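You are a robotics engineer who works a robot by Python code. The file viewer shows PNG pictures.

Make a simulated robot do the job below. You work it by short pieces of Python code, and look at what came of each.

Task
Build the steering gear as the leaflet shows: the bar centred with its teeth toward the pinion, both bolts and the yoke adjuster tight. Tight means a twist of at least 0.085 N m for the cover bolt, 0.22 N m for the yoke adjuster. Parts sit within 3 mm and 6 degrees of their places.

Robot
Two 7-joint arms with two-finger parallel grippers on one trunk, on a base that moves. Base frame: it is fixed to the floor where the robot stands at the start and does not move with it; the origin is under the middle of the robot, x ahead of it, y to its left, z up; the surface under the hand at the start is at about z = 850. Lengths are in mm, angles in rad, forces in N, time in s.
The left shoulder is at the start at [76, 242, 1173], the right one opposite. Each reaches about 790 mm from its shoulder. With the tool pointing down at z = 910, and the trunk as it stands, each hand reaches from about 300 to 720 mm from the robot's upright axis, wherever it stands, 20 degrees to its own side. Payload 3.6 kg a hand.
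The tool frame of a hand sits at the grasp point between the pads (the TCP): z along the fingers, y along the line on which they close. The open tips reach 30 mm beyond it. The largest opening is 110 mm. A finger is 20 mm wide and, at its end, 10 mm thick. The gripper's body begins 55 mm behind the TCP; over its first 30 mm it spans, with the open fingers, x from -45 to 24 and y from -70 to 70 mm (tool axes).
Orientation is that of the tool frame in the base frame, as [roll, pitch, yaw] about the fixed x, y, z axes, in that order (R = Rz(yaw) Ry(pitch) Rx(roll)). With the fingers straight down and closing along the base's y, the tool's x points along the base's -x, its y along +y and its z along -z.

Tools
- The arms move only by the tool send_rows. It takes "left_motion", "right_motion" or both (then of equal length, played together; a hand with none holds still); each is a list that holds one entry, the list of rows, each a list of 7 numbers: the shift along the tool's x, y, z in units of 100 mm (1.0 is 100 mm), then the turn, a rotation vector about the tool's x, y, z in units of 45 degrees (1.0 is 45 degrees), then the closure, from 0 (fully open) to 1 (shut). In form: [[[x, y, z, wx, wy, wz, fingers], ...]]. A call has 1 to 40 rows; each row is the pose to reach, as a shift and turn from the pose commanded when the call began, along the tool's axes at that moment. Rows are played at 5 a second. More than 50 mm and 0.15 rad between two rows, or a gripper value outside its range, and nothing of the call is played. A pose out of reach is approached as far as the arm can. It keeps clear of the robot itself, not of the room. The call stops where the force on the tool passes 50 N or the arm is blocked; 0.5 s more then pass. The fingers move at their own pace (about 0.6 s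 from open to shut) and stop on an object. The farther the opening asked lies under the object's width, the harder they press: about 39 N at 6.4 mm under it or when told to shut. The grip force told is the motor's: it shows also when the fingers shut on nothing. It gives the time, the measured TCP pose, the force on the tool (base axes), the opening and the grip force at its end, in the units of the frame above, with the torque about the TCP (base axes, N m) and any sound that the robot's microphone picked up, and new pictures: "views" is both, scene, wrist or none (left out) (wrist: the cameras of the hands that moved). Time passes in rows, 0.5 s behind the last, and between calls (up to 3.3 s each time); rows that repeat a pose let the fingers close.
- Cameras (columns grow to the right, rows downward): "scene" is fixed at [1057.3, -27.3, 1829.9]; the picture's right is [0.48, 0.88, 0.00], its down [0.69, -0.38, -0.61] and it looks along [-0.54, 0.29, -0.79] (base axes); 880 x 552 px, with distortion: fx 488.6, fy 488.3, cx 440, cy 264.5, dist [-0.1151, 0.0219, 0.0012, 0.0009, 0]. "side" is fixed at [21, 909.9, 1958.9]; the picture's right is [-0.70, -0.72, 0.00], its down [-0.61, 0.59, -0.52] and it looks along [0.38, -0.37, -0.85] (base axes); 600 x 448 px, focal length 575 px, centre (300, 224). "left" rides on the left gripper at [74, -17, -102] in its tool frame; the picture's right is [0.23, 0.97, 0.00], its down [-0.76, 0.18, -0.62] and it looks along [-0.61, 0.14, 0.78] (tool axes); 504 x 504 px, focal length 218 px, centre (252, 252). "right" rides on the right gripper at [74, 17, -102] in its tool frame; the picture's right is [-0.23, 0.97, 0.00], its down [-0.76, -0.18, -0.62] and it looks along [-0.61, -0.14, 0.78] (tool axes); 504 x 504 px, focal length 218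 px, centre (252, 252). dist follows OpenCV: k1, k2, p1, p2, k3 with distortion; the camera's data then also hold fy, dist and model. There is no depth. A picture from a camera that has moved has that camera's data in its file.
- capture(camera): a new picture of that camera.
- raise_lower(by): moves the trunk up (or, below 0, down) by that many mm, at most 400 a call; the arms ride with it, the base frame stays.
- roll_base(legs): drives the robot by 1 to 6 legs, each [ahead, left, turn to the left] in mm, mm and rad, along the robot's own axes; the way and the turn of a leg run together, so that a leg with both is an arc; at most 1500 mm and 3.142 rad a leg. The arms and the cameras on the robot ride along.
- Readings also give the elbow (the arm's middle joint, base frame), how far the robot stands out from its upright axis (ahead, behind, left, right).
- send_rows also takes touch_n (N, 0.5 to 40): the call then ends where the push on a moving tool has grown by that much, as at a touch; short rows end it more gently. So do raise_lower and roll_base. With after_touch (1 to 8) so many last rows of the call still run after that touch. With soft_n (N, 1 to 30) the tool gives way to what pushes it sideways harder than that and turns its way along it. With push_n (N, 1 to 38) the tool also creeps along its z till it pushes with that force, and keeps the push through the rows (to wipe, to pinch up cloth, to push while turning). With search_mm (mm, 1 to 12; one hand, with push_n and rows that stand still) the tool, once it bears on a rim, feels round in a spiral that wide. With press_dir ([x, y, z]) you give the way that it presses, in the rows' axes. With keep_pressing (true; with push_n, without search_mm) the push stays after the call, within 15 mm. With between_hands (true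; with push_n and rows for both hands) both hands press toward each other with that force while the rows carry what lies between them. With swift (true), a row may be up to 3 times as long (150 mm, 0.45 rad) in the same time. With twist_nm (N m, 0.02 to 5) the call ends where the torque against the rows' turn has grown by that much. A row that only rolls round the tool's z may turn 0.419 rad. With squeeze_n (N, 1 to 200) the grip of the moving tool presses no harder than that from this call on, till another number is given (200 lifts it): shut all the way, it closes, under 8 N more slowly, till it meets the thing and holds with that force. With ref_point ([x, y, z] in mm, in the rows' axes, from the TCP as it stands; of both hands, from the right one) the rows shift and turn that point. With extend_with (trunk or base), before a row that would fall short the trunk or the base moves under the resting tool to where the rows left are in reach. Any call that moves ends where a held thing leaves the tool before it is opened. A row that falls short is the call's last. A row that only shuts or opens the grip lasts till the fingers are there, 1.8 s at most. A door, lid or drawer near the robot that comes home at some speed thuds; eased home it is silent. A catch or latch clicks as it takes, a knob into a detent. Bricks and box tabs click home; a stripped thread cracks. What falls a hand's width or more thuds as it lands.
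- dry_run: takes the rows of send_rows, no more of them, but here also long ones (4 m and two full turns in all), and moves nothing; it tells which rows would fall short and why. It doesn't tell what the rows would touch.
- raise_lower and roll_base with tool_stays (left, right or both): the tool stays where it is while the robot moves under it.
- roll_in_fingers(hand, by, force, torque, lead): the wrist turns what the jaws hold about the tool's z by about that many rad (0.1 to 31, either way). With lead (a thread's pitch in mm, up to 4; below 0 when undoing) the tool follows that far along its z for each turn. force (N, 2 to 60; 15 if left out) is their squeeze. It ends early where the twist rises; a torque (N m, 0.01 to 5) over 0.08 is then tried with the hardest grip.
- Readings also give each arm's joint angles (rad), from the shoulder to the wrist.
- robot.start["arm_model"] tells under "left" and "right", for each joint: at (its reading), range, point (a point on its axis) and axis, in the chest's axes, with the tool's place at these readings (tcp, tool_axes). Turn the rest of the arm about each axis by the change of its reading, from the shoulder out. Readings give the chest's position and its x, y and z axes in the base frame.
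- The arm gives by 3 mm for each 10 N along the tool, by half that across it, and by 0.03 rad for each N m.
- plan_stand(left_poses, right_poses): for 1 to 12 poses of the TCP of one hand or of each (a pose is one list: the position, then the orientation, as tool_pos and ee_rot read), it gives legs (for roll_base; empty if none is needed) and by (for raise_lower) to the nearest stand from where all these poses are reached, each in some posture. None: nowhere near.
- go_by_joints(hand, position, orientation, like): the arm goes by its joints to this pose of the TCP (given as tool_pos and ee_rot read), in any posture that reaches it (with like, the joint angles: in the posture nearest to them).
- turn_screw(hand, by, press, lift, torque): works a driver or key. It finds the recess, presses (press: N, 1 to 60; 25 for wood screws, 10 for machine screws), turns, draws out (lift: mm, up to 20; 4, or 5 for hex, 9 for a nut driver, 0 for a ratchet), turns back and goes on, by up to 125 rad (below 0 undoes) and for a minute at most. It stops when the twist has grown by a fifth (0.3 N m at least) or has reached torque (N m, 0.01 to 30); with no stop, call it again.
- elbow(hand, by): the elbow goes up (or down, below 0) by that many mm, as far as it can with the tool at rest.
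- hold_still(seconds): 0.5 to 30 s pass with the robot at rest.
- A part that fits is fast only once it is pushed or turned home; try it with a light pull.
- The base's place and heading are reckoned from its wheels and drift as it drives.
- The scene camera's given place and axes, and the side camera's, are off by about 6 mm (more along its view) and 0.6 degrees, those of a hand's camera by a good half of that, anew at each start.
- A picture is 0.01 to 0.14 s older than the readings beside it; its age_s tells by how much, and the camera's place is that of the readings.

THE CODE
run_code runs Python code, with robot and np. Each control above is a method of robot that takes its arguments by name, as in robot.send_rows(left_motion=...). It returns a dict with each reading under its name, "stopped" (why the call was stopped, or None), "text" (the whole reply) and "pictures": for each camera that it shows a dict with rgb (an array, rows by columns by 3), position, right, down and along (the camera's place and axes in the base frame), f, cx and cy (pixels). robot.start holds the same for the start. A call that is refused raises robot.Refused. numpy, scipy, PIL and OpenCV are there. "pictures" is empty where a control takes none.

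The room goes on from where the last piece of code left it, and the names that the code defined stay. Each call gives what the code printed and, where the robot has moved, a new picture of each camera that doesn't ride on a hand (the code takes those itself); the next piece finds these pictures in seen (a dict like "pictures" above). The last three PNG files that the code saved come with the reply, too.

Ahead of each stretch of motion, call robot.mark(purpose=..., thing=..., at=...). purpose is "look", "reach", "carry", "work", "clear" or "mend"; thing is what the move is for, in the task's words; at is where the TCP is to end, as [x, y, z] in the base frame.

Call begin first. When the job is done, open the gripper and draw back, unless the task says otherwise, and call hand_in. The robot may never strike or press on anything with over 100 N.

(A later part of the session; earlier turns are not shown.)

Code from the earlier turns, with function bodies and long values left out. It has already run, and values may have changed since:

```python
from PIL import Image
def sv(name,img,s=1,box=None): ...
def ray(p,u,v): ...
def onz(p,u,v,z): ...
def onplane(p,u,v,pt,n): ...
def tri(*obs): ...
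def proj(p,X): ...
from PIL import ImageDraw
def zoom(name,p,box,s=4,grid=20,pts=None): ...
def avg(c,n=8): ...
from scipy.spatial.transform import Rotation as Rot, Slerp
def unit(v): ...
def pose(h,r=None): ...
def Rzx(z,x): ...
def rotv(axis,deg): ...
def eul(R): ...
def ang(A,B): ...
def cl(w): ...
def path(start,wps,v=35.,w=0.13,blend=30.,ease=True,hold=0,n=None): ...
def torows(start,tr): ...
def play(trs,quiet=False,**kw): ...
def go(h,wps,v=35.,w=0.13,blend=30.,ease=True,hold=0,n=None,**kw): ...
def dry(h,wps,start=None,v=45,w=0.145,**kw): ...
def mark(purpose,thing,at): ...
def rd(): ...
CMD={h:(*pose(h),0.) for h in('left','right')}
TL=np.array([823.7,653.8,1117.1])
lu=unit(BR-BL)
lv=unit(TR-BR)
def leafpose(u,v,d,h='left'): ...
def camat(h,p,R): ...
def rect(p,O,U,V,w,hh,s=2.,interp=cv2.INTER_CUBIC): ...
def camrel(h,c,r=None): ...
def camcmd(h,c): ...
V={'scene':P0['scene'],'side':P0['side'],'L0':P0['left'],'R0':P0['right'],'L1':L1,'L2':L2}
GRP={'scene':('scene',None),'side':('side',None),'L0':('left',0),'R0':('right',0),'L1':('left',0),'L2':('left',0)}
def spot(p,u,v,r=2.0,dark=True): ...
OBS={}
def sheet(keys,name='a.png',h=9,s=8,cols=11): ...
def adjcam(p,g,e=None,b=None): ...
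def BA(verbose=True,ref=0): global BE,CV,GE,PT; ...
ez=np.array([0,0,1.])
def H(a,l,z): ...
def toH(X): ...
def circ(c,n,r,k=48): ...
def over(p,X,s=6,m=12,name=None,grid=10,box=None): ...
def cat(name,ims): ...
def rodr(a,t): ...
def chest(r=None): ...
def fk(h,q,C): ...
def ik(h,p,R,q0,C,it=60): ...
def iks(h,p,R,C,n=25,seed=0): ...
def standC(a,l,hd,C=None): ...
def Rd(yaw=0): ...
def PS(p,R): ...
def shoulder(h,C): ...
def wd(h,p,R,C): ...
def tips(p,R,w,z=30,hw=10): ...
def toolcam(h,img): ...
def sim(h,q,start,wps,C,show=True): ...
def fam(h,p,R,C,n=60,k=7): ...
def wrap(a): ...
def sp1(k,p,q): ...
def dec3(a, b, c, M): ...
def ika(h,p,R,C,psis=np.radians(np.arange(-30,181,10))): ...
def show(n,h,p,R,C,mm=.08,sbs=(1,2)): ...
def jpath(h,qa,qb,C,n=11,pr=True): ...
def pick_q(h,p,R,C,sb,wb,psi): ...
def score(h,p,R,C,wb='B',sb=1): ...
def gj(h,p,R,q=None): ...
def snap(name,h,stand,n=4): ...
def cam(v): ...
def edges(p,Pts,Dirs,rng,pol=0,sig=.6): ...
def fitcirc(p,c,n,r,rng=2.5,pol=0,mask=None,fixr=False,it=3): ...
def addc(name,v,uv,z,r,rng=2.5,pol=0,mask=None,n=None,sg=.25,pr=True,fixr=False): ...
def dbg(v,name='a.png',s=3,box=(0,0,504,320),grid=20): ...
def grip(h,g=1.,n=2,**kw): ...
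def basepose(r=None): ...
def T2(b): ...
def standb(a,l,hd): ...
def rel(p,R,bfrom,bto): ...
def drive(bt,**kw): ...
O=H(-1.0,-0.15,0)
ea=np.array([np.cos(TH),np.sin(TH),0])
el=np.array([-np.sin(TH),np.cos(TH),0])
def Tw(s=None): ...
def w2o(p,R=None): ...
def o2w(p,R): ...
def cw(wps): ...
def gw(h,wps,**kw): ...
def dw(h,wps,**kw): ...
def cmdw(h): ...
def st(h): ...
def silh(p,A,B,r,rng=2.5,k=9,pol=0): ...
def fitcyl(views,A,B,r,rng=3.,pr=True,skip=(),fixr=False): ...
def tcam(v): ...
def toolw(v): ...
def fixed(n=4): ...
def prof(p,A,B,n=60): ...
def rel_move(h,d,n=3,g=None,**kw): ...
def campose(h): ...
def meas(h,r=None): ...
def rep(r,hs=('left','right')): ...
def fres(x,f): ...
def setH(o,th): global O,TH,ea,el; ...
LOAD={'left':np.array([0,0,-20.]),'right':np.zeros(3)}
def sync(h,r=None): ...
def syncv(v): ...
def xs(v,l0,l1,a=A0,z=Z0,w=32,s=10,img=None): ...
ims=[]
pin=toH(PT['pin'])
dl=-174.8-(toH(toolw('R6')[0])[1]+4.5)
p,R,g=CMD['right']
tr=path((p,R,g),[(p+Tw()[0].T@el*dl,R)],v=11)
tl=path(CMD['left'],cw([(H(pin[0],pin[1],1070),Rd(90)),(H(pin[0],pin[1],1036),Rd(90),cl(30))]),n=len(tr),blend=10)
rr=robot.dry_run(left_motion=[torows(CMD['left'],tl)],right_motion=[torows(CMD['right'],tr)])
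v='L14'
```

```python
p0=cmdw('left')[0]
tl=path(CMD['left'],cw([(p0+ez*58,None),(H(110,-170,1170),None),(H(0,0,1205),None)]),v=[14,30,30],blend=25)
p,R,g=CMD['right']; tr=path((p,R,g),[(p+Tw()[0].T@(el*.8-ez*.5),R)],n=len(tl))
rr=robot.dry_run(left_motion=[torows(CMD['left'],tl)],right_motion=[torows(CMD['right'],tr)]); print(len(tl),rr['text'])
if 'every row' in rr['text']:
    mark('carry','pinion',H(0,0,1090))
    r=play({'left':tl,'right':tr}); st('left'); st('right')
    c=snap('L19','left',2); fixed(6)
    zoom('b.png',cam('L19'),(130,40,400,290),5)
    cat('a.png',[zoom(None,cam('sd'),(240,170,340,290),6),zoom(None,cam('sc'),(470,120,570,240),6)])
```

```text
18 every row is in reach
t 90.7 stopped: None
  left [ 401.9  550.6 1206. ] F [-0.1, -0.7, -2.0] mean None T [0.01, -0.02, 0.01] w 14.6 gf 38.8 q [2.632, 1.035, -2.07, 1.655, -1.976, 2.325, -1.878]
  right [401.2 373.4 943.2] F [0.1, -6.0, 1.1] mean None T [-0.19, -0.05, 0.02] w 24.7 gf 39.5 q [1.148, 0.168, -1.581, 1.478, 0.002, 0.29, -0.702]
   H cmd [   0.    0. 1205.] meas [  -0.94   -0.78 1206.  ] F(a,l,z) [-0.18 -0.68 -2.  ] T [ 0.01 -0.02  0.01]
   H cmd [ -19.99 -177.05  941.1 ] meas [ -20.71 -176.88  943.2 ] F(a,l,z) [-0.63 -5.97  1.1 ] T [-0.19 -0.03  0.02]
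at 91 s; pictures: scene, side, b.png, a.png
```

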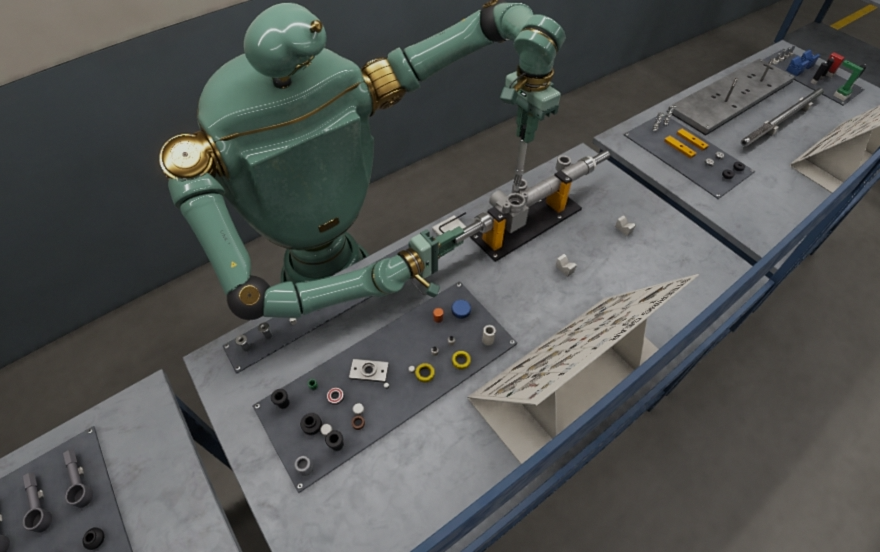

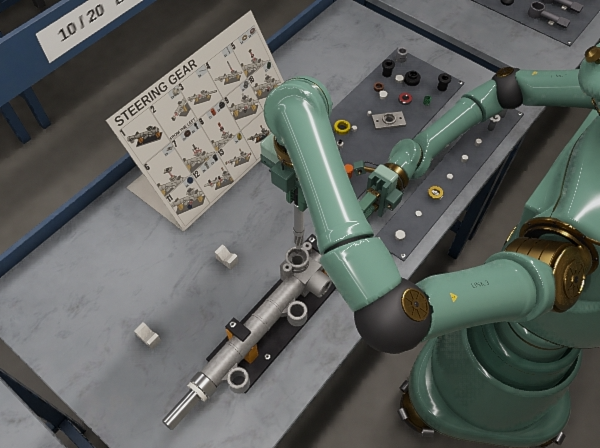

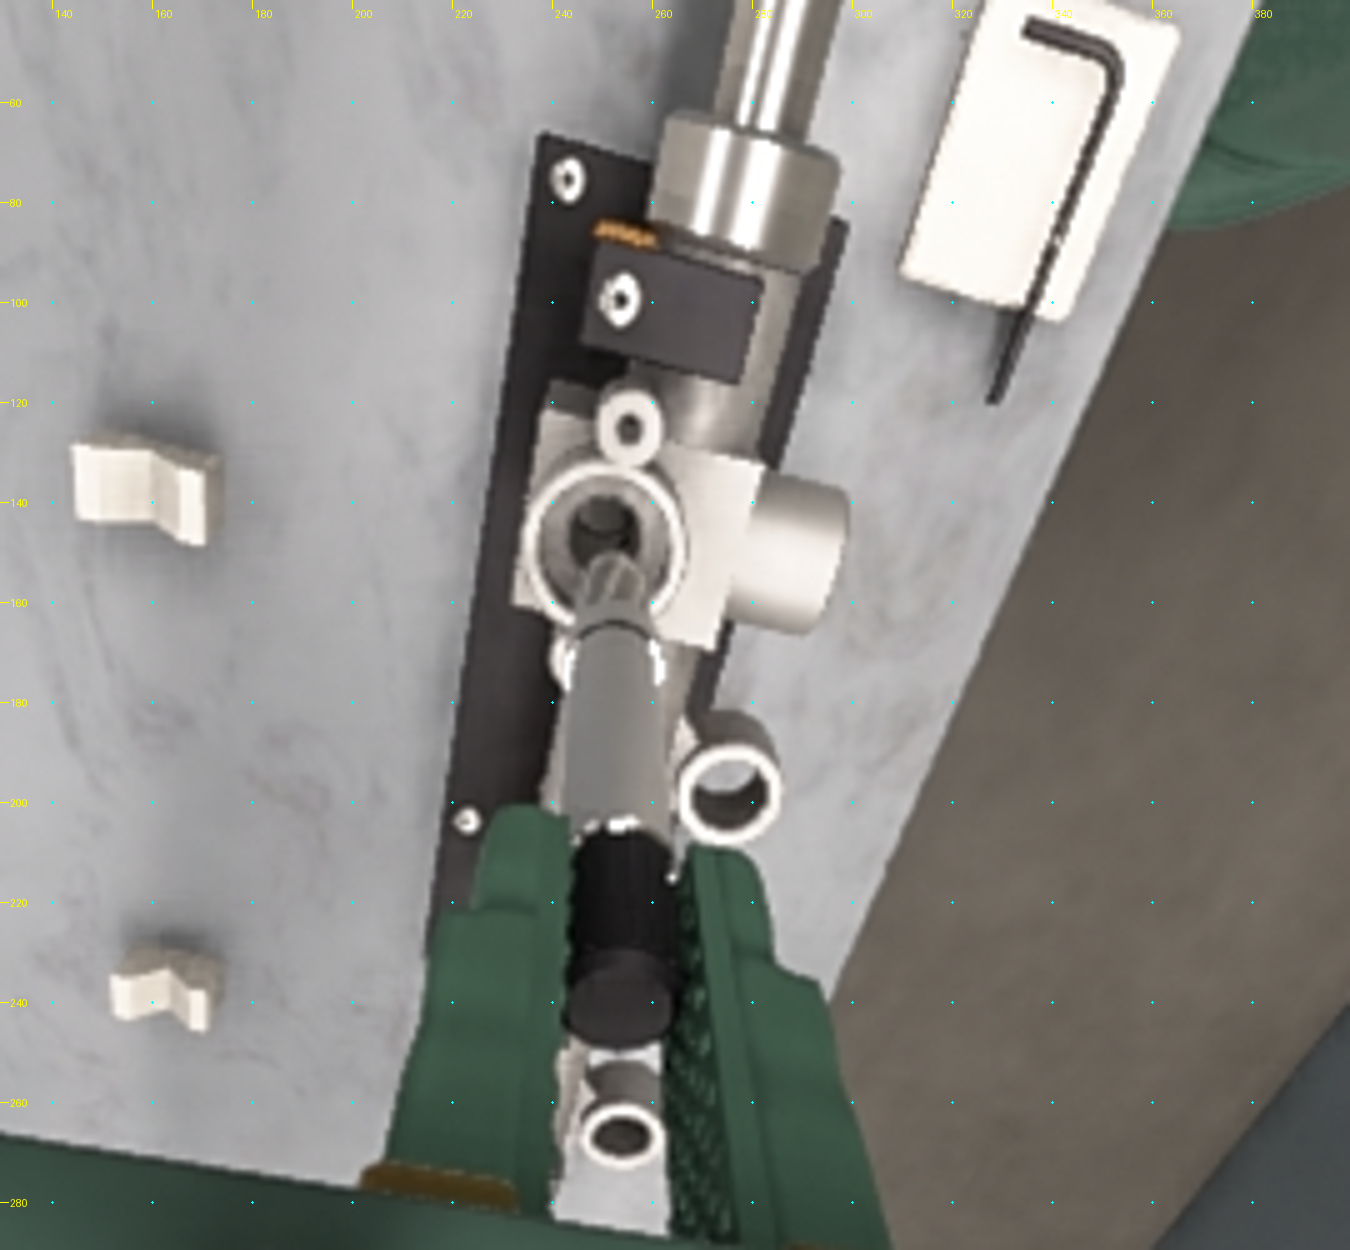

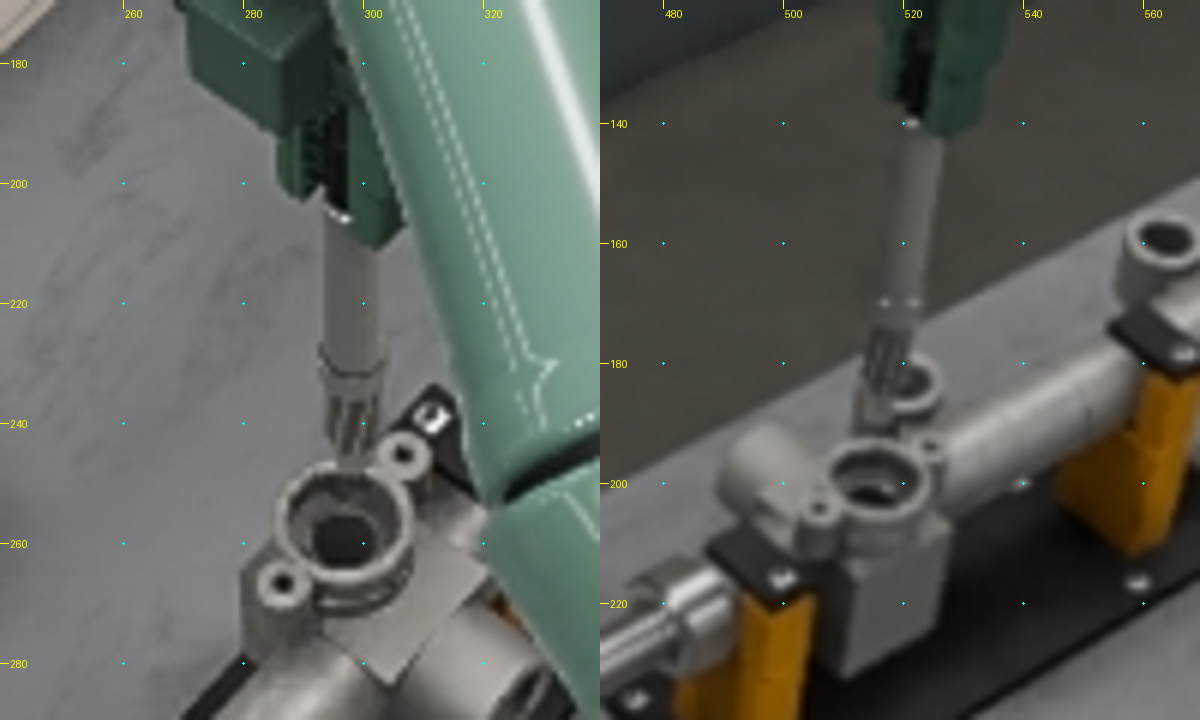

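```python
v='L19'
for n,uv,r_,pol in[('fD',(243.3,75.3),4.5,-1),('clR',(253.7,99.3),4.5,-1),('hR',(255.7,125),3,1),('fB',(223,203.7),4.5,-1),('ear1',(275.5,198.3),18.9,-1),('ear2',(254,266.5),18.9,-1),('pb',(250.7,149),22,-1)]: addc(n,v,uv,PT[n][2],r_,1.5,pol,sg=.25,pr=True,mask=(lambda d:d@el<.75) if n=='pb' else None)
BA(); setH((PT['hR']+PT['hL']+PT['pb'])/3,6.95); print(toH(PT['pb']),toH(toolw('L19')[0]),np.degrees(Rot.from_matrix(toolw('L19')[1]@Rd(90).T).as_rotvec()))
for z0,z1,r_ in((1140,1168,8.4),(1095,1130,8.4),(1042,1062,8)): fitcyl(['L19','sd','sc'],H(-1,-1,z0),H(-1,-1,z1),r_,rng=2.5)
def vs(v,z0,z1,a=0,l=0,w=25,s=6,rs=(8.4,)):
    p=cam(v); d=p['position']-H(a,l,(z0+z1)/2); d[2]=0; d=unit(d); n=np.cross(ez,d)
    im=Image.fromarray(rect(p,H(a,l,z1)-n*w,n,-ez,2*w,z1-z0,s)); dr=ImageDraw.Draw(im)
    for t in [x*k for x in rs for k in(1,-1)]:
        for y in range(0,im.height,24): dr.line([(w+t)*s,y,(w+t)*s,y+4],fill=(255,0,0))
    for z in range(int(np.ceil(z0/10))*10,int(z1),10): dr.line([0,(z1-z)*s,10,(z1-z)*s],fill=(255,255,0)); dr.text((12,(z1-z)*s-5),str(z),fill=(255,255,0))
    print(v,'right in picture =',toH(n+O)); return im
cat('a.png',[vs(v,970,1150) for v in('L19','sd','sc')])
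```

```text
fD L19 H [ 31.15 -73.79 859.81] r 5.12 s 0.21
clR L19 H [ 10.27 -54.21 973.75] r 5.05 s 0.31
hR L19 H [  2.23 -29.27 990.71] r 3.39 s 0.09
fB L19 H [ 31.76 155.32 859.79] r 5.42 s 0.09
ear1 L19 H [-58.19  75.23 958.84] r 18.32 s 0.29
ear2 L19 H [-58.38 238.55 958.9 ] r 18.66 s 0.42
pb L19 H [  2.47   0.66 990.82] r 22.02 s 0.45
{'scene': array([4.53, 4.69, 5.87, 0.27, 0.3 , 0.57]), 'side': array([-1.53,  0.69,  6.32,  0.02, -0.05, -0.24]), 'left': array([-0.81,  0.79, -1.2 , -0.11,  0.03,  0.17]), 'right': array([ 0.97, -0.89, -0.6 , -0.34, -0.07,  0.05])} {1: array([ 5.07, -4.65,  0.55]), 2: array([ 2.93, -2.69,  0.79])} finger [ 9.32 29.67  0.61] 0.24472299533253658
L0 rms 0.34 []
L12 rms 0.06 []
L14 rms 0.19 []
L15 rms 0.23 []
L17 rms 0.22 []
L18 rms 22.60 [('fA', 45.2)]
L19 rms 0.10 []
L3 rms 0.29 []
L4 rms 0.32 []
L6 rms 0.10 []
L7 rms 0.73 [('clL', 1.0), ('ear1', 1.1)]
R0 rms 0.30 []
R1 rms 0.17 []
R2 rms 0.16 []
R3 rms 0.27 []
R4 rms 0.47 []
R6 rms 0.65 []
scene rms 0.35 []
side rms 0.34 []
[  0.06  -0.03 990.72] [  -1.69   -2.18 1205.31] [ 0.16  0.05 -0.32]
cyl [  -2.95   -1.03 1154.  ] r 7.91 [(('L19', 0), 0.0, 1.9), (('L19', 1), -0.0, 1.2), (('sd', 0), 0.0, 0.8), (('sd', 1), -0.4, 0.8), (('sc', 0), 1.3, 1.3)]
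cyl [  -0.28   -2.6  1112.5 ] r 8.59 [(('L19', 0), 0.3, 0.7), (('L19', 1), 1.0, 0.6), (('sd', 0), -0.1, 0.3), (('sd', 1), -1.8, 0.5), (('sc', 0), -0.0, 0.6)]
cyl [  -2.24   -1.53 1052.  ] r 8.27 [(('L19', 0), 0.7, 1.1), (('L19', 1), 0.2, 0.5), (('sd', 0), 0.1, 1.0), (('sd', 1), -0.9, 0.7), (('sc', 0), 0.7, 1.0), (('sc', 1), -0.3, 0.7)]
L19 right in picture = [0.98 0.2  0.  ]
sd right in picture = [-0.77 -0.64  0.  ]
sc right in picture = [0.74 0.67 0.  ]
at 91 s; pictures: a.png
```

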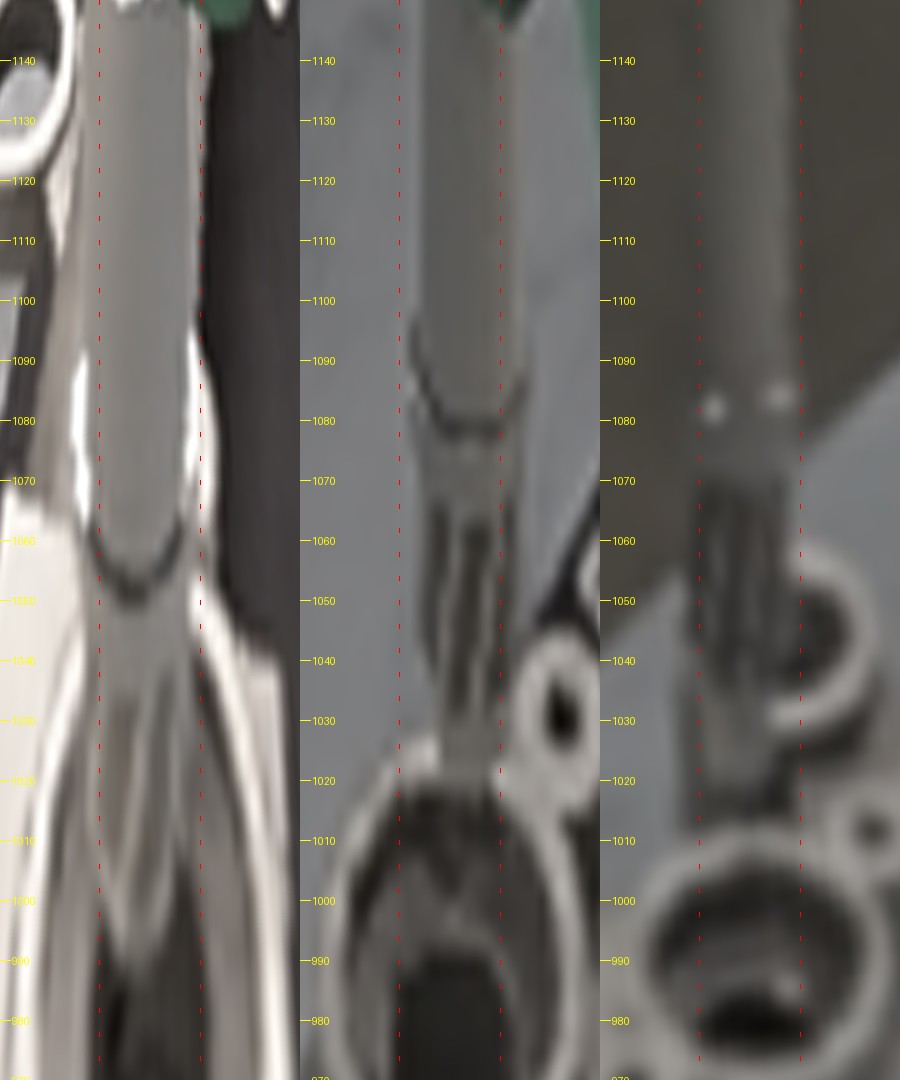

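```python
OBS.pop(('fA','L18')); BA(False); setH((PT['hR']+PT['hL']+PT['pb'])/3,6.95)
print(toH(toolw('L18')[0]),toH(PT['pin']),toH(toolw('L19')[0]))
for v in('L18','L19'): print(fitcirc(tcam(v),onplane(tcam(v),*{'L18':(250,241.2),'L19':(253.5,240.5)}[v],[0,0,1],ez),ez,7.3,1.2,0,mask=lambda d:d[0]<.2))
p,R,g=CMD['left']; p=p+Tw()[0].T@(ea*2.5+el*1.4)
r=go('left',[(p-ez*20,R),(p-ez*55,R)],v=[12,12],blend=0); st('left')
c=snap('L20','left',2); fixed(6)
v='L20'
for n,r_,pol in[('fD',5,-1),('clR',5,-1),('hR',3.3,1),('ear1',18.6,-1),('pb',22,-1)]: addc(n,v,None,PT[n],r_,2.5,pol,sg=.25,pr=True,mask=(lambda d:d@el<.6) if n=='pb' else None)
BA(False); print(toH(toolw('L20')[0]))
cat('a.png',[vs(v,960,1110) for v in('L20','sd','sc')]+[zoom(None,cam('L20'),(205,110,300,220),8)])
```

```text
[ 203.54 -244.   1035.9 ] [ 205.24 -244.26 1034.92] [  -1.75   -2.15 1205.4 ]
(array([ 0.73, -1.76,  1.  ]), np.float64(7.280416022059948), 0.05)
(array([0.53, 0.08, 1.  ]), np.float64(6.490171474469767), np.float64(0.17825574537564504))
t 92.5 stopped: None
  left [ 404.7  552.  1150.2] F [-1.0, 0.1, -2.9] mean None T [0.0, -0.03, -0.03] w 14.6 gf 38.7 q [2.51, 1.114, -2.04, 1.758, -1.976, 2.185, -1.754]
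   H cmd [   1.82    1.33 1150.  ] meas [   1.31    0.24 1150.2 ] F(a,l,z) [-0.98  0.22 -2.9 ] T [-0.   -0.03 -0.03]
fD L20 H [ 30.3  -74.   859.92] r 5.04 s 0.21
clR L20 H [  9.15 -54.2  973.76] r 4.92 s 0.37
hR L20 H [  0.99 -29.13 990.66] r 3.58 s 0.08
ear1 L20 H [-59.3   75.81 958.78] r 18.33 s 0.34
pb L20 H [  1.65   0.88 990.74] r 22.19 s 0.34
[   0.58    0.26 1150.53]
L20 right in picture = [0.97 0.24 0.  ]
sd right in picture = [-0.77 -0.64  0.  ]
sc right in picture = [0.75 0.67 0.  ]
at 92 s; pictures: scene, side, a.png
```

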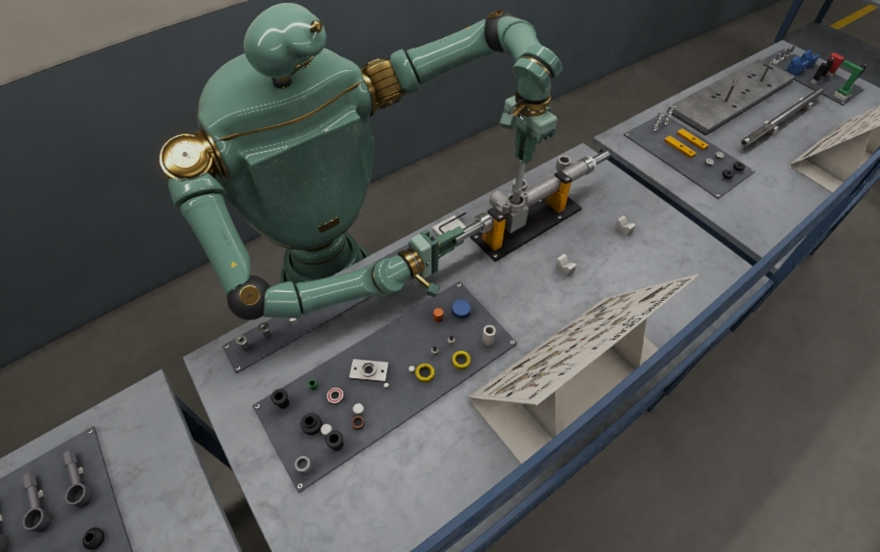

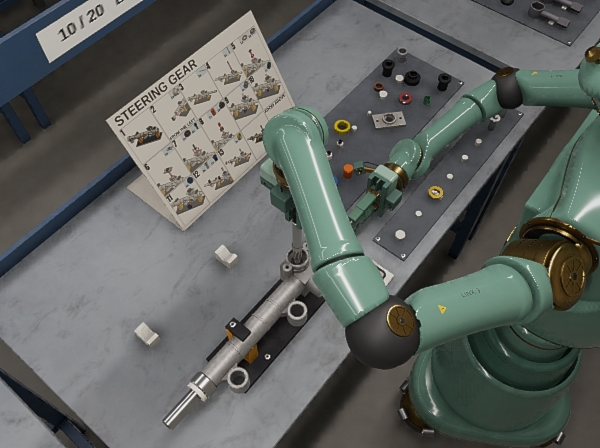

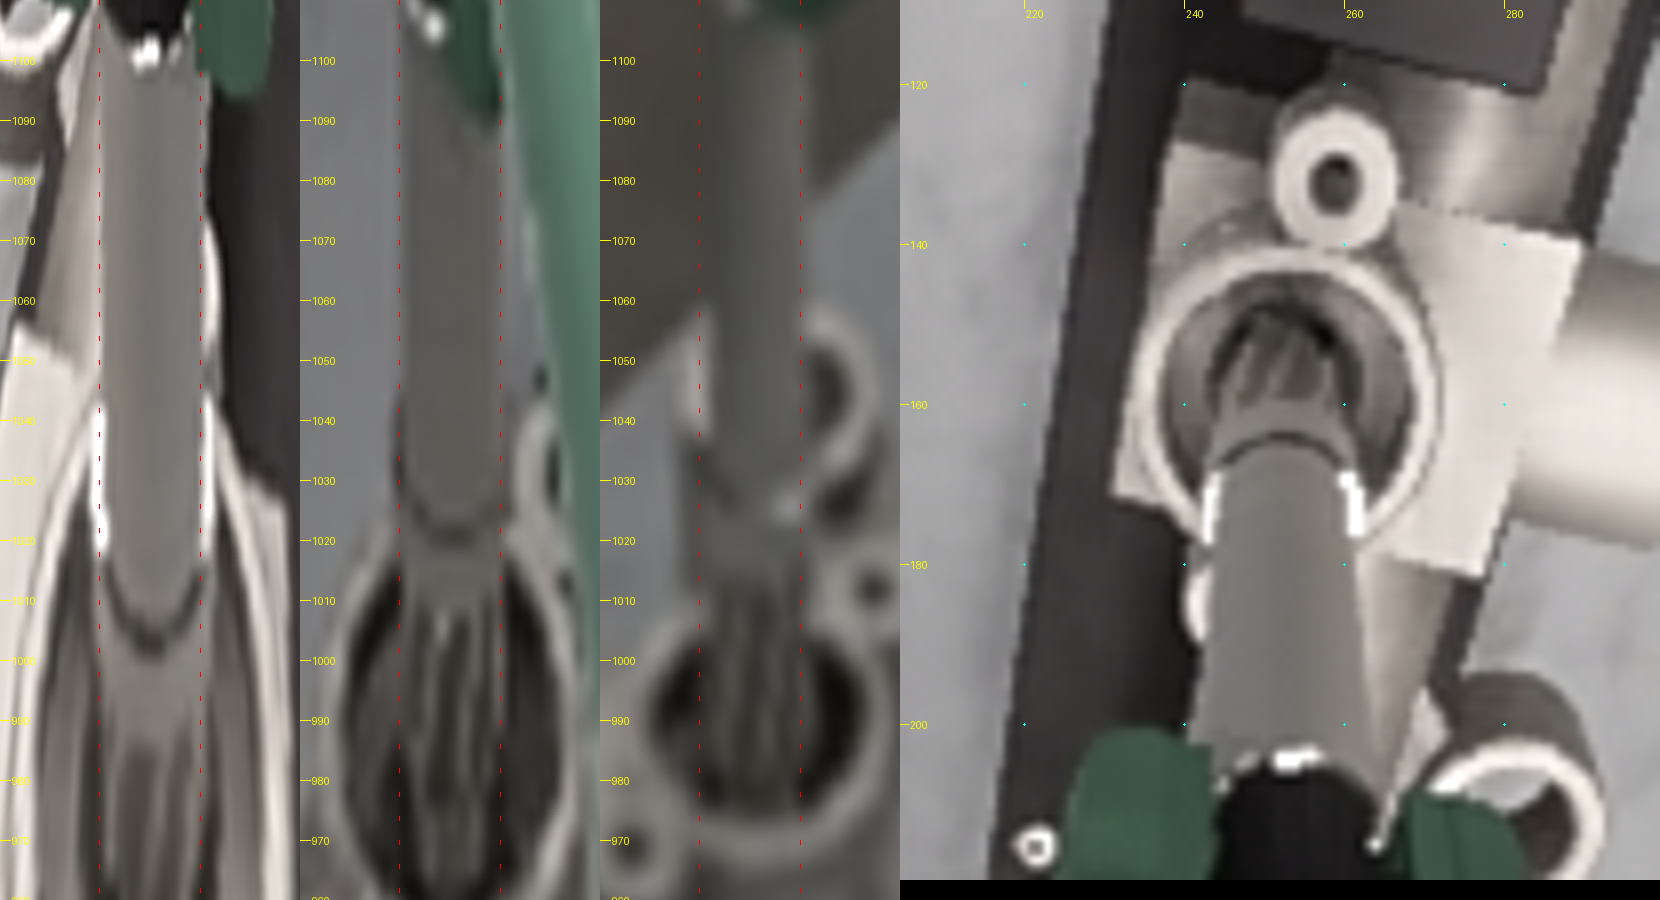

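```python
LOAD['left']=np.array([0,0,-2.5])
mark('work','pinion',H(0,0,1085))
r=rel_move('left',-ez*80-ea*.3,20,touch_n=6); st('right')
c=snap('L21','left',2); fixed(6)
cat('a.png',[vs(v,950,1100) for v in('L21','sd','sc')]+[zoom(None,cam('L21'),(205,130,300,240),8)])
```

```text
t 96.4 stopped: stopped in row 17 (left hand): the force on the tool changed by as much as was asked; the commanded pose now lies on the row's line, as far along as the tool got
  left [ 404.   553.3 1092.6] F [-0.7, 0.6, -1.1] mean None T [-0.01, 0.08, 0.04] w 14.6 gf 39.1 q [2.374, 1.178, -2.025, 1.852, -1.983, 2.026, -1.634]
   H cmd [   0.18    1.06 1091.32] meas [   0.58    1.5  1092.6 ] F(a,l,z) [-0.62  0.68 -1.1 ] T [-0.    0.08  0.04]
   H cmd [ -20.76 -177.23  941.1 ] meas [ -20.46 -176.87  944.  ] F(a,l,z) [ 0.13 -2.23 -0.1 ] T [-0.25  0.   -0.1 ]
L21 right in picture = [0.97 0.22 0.  ]
sd right in picture = [-0.77 -0.64  0.  ]
sc right in picture = [0.75 0.67 0.  ]
at 96 s; pictures: scene, side, a.png
```

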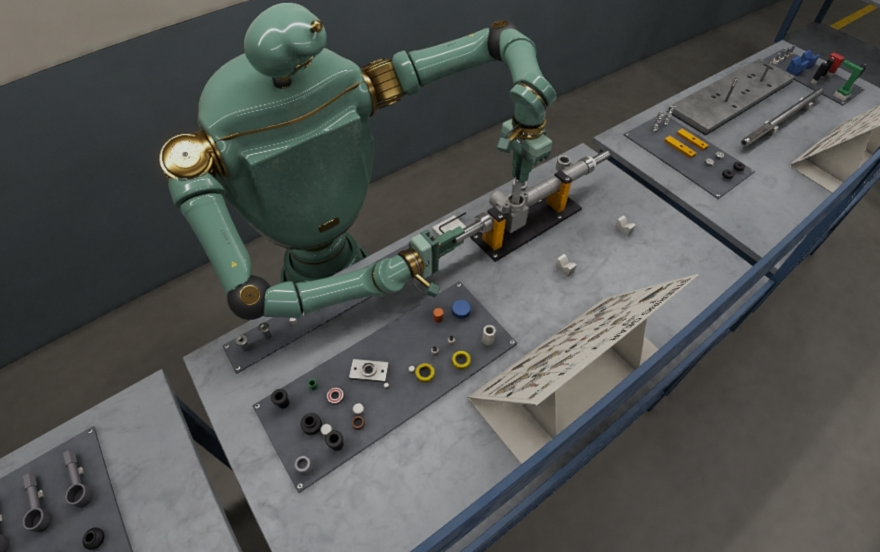

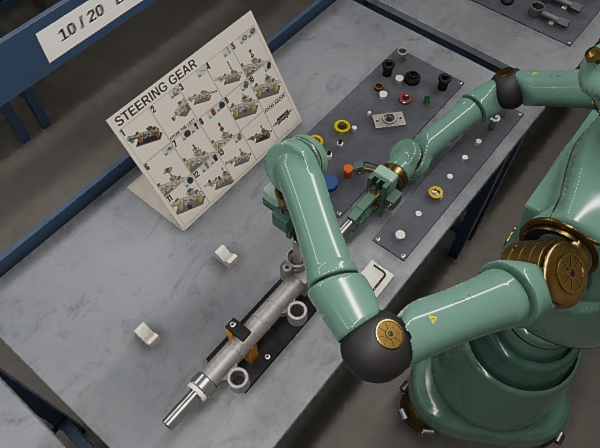

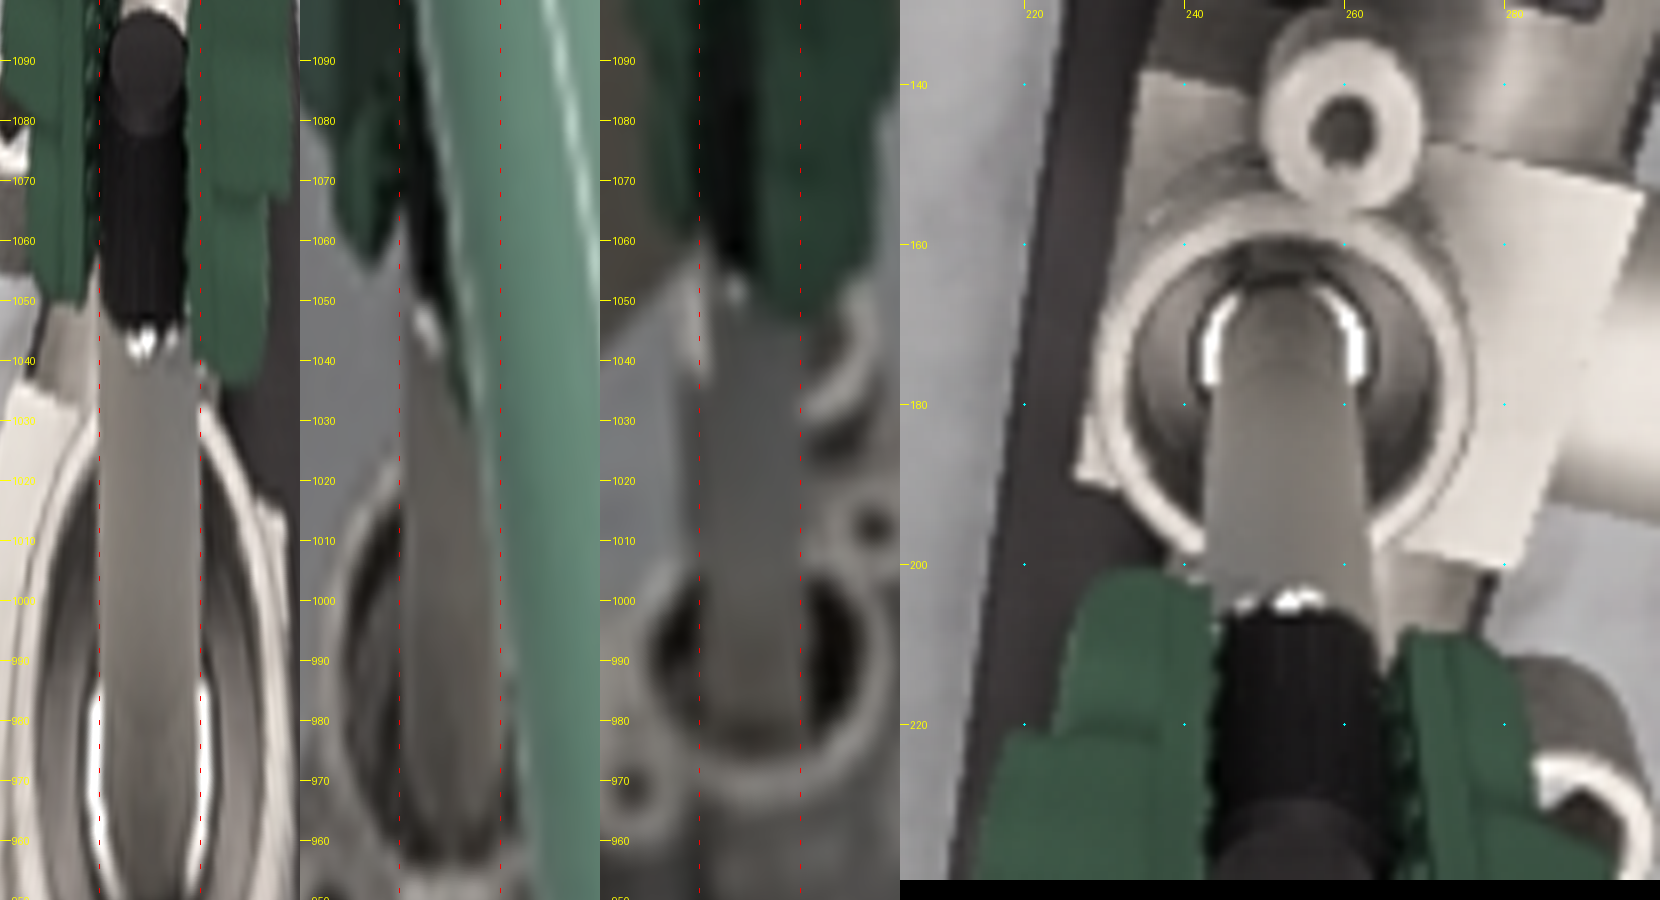

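```python
v='L21'
for n,r_,pol in[('clR',5,-1),('hR',3.3,1),('pb',22,-1)]: addc(n,v,None,PT[n],r_,2.5,pol,sg=.25,pr=False,mask=(lambda d:d@el<.6) if n=='pb' else None)
BA(False); print(toH(toolw('L21')[0]))
p,R,g=CMD['left']
r=play({'left':[(p,R,g)]*6},push_n=10); st('left')
ims=[]
for vv in('side','L19','R1'):
    X=np.vstack([circ(H(0,0,990.7),ez,17.7),circ(H(0,0,977),ez,17.7),circ(H(0,0,977),ez,11)]); ims.append(over(cam(vv),X,12,4))
X=np.vstack([circ(H(0,0,978),ez,10),circ(H(0,0,977),ez,17.7)]); ims.append(over(cam('L21'),X,9,4))
cat('a.png',ims)
sv('b.png',np.hstack([rect(V['L2'],TL-lv*225+lu*245,lu,-lv,85,50,10),rect(V['L1'],TL-lv*50+lu*245,lu,-lv,85,50,10)]))
```

```text
[  -0.27    0.62 1091.43]
t 97.8 stopped: None
  left [ 403.6  553.1 1092.6] F [-0.6, -0.7, 6.9] mean [-0.37, 0.61, 5.37] T [0.11, 0.13, 0.01] w 14.6 gf 39.5 q [2.372, 1.178, -2.023, 1.852, -1.984, 2.025, -1.632]
   H cmd [   0.24    0.85 1088.45] meas [   0.17    1.34 1092.6 ] F(a,l,z) [-0.68 -0.62  6.9 ] T [0.12 0.12 0.01]
at 98 s; pictures: scene, side, a.png, b.png
```

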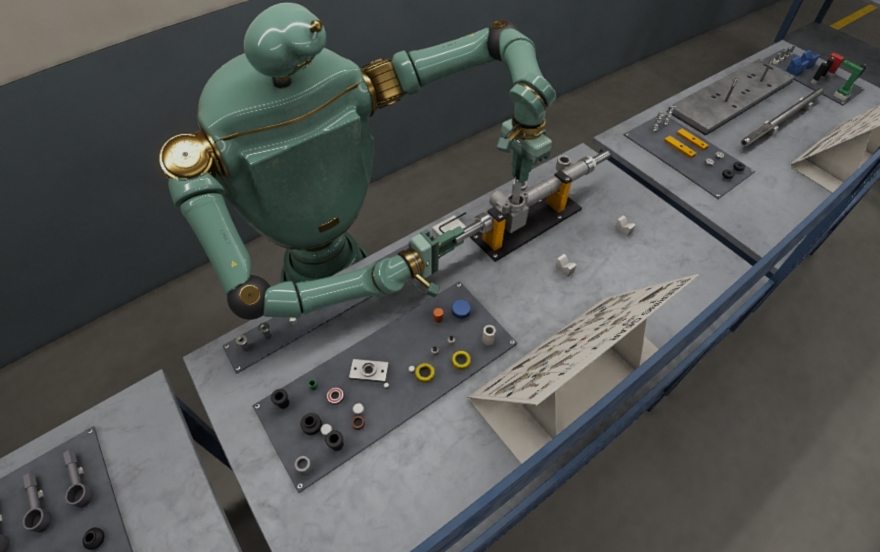

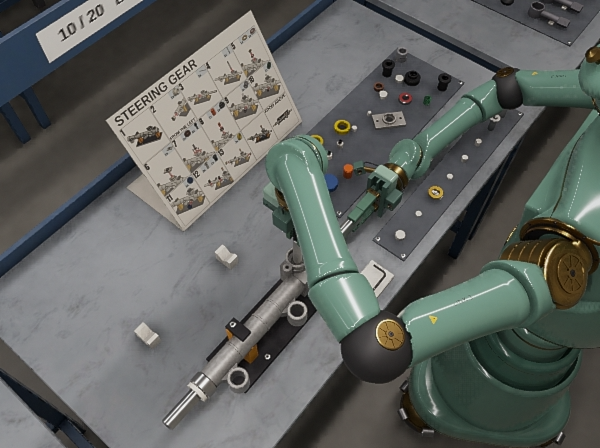

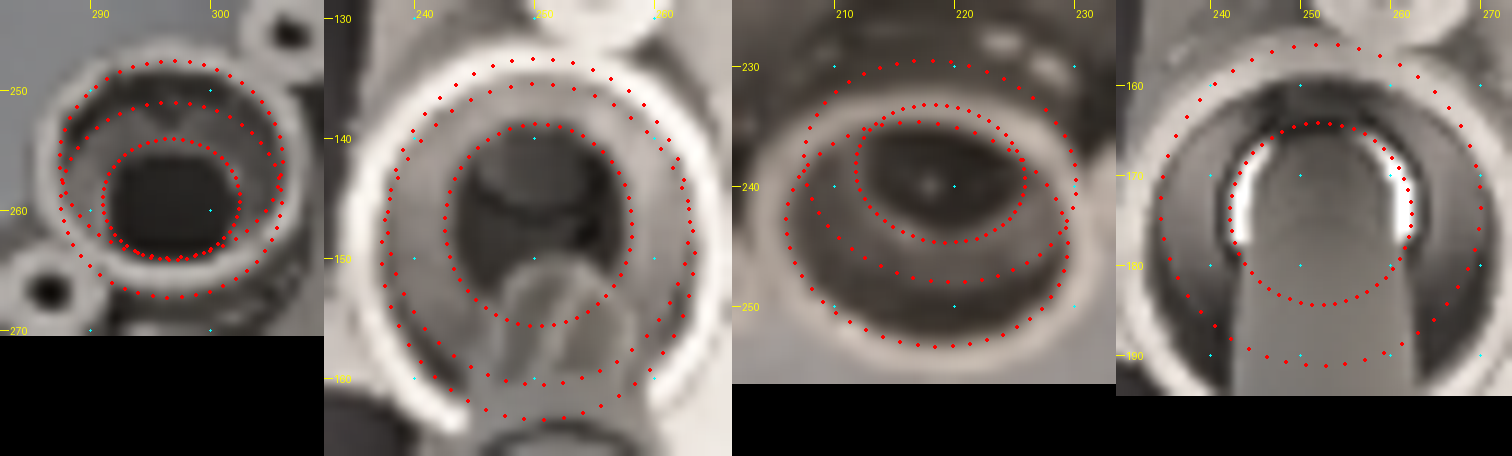

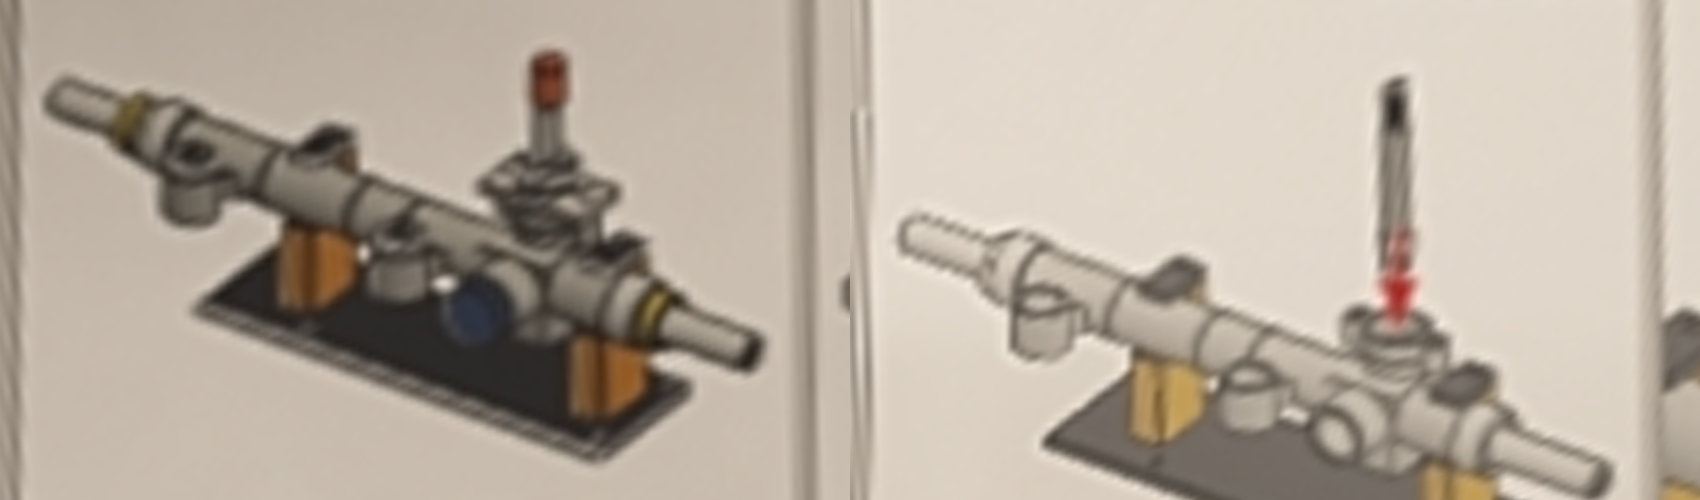

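```python
def lf(v,u,vv,w,h,s): return Image.fromarray(rect(V[v],TL-lv*vv+lu*u,lu,-lv,w,h,s))
cat('a.png',[lf('L1',335,25,75,95,7),lf('L2',335,25,85,95,7),lf('L2',15,145,60,60,9)])
cat('b.png',[lf('L1',90,145,70,55,11),lf('L2',90,145,70,55,11)])
c=V['L3']; cat('c.png',[zoom(None,V['L3'],(380,5,445,75),8,0),zoom(None,V['R3'],(212,25,255,70),12,0),zoom(None,V['L15'],(285,162,325,202),12,0)])
```

```text
at 98 s; pictures: a.png, b.png, c.png
```

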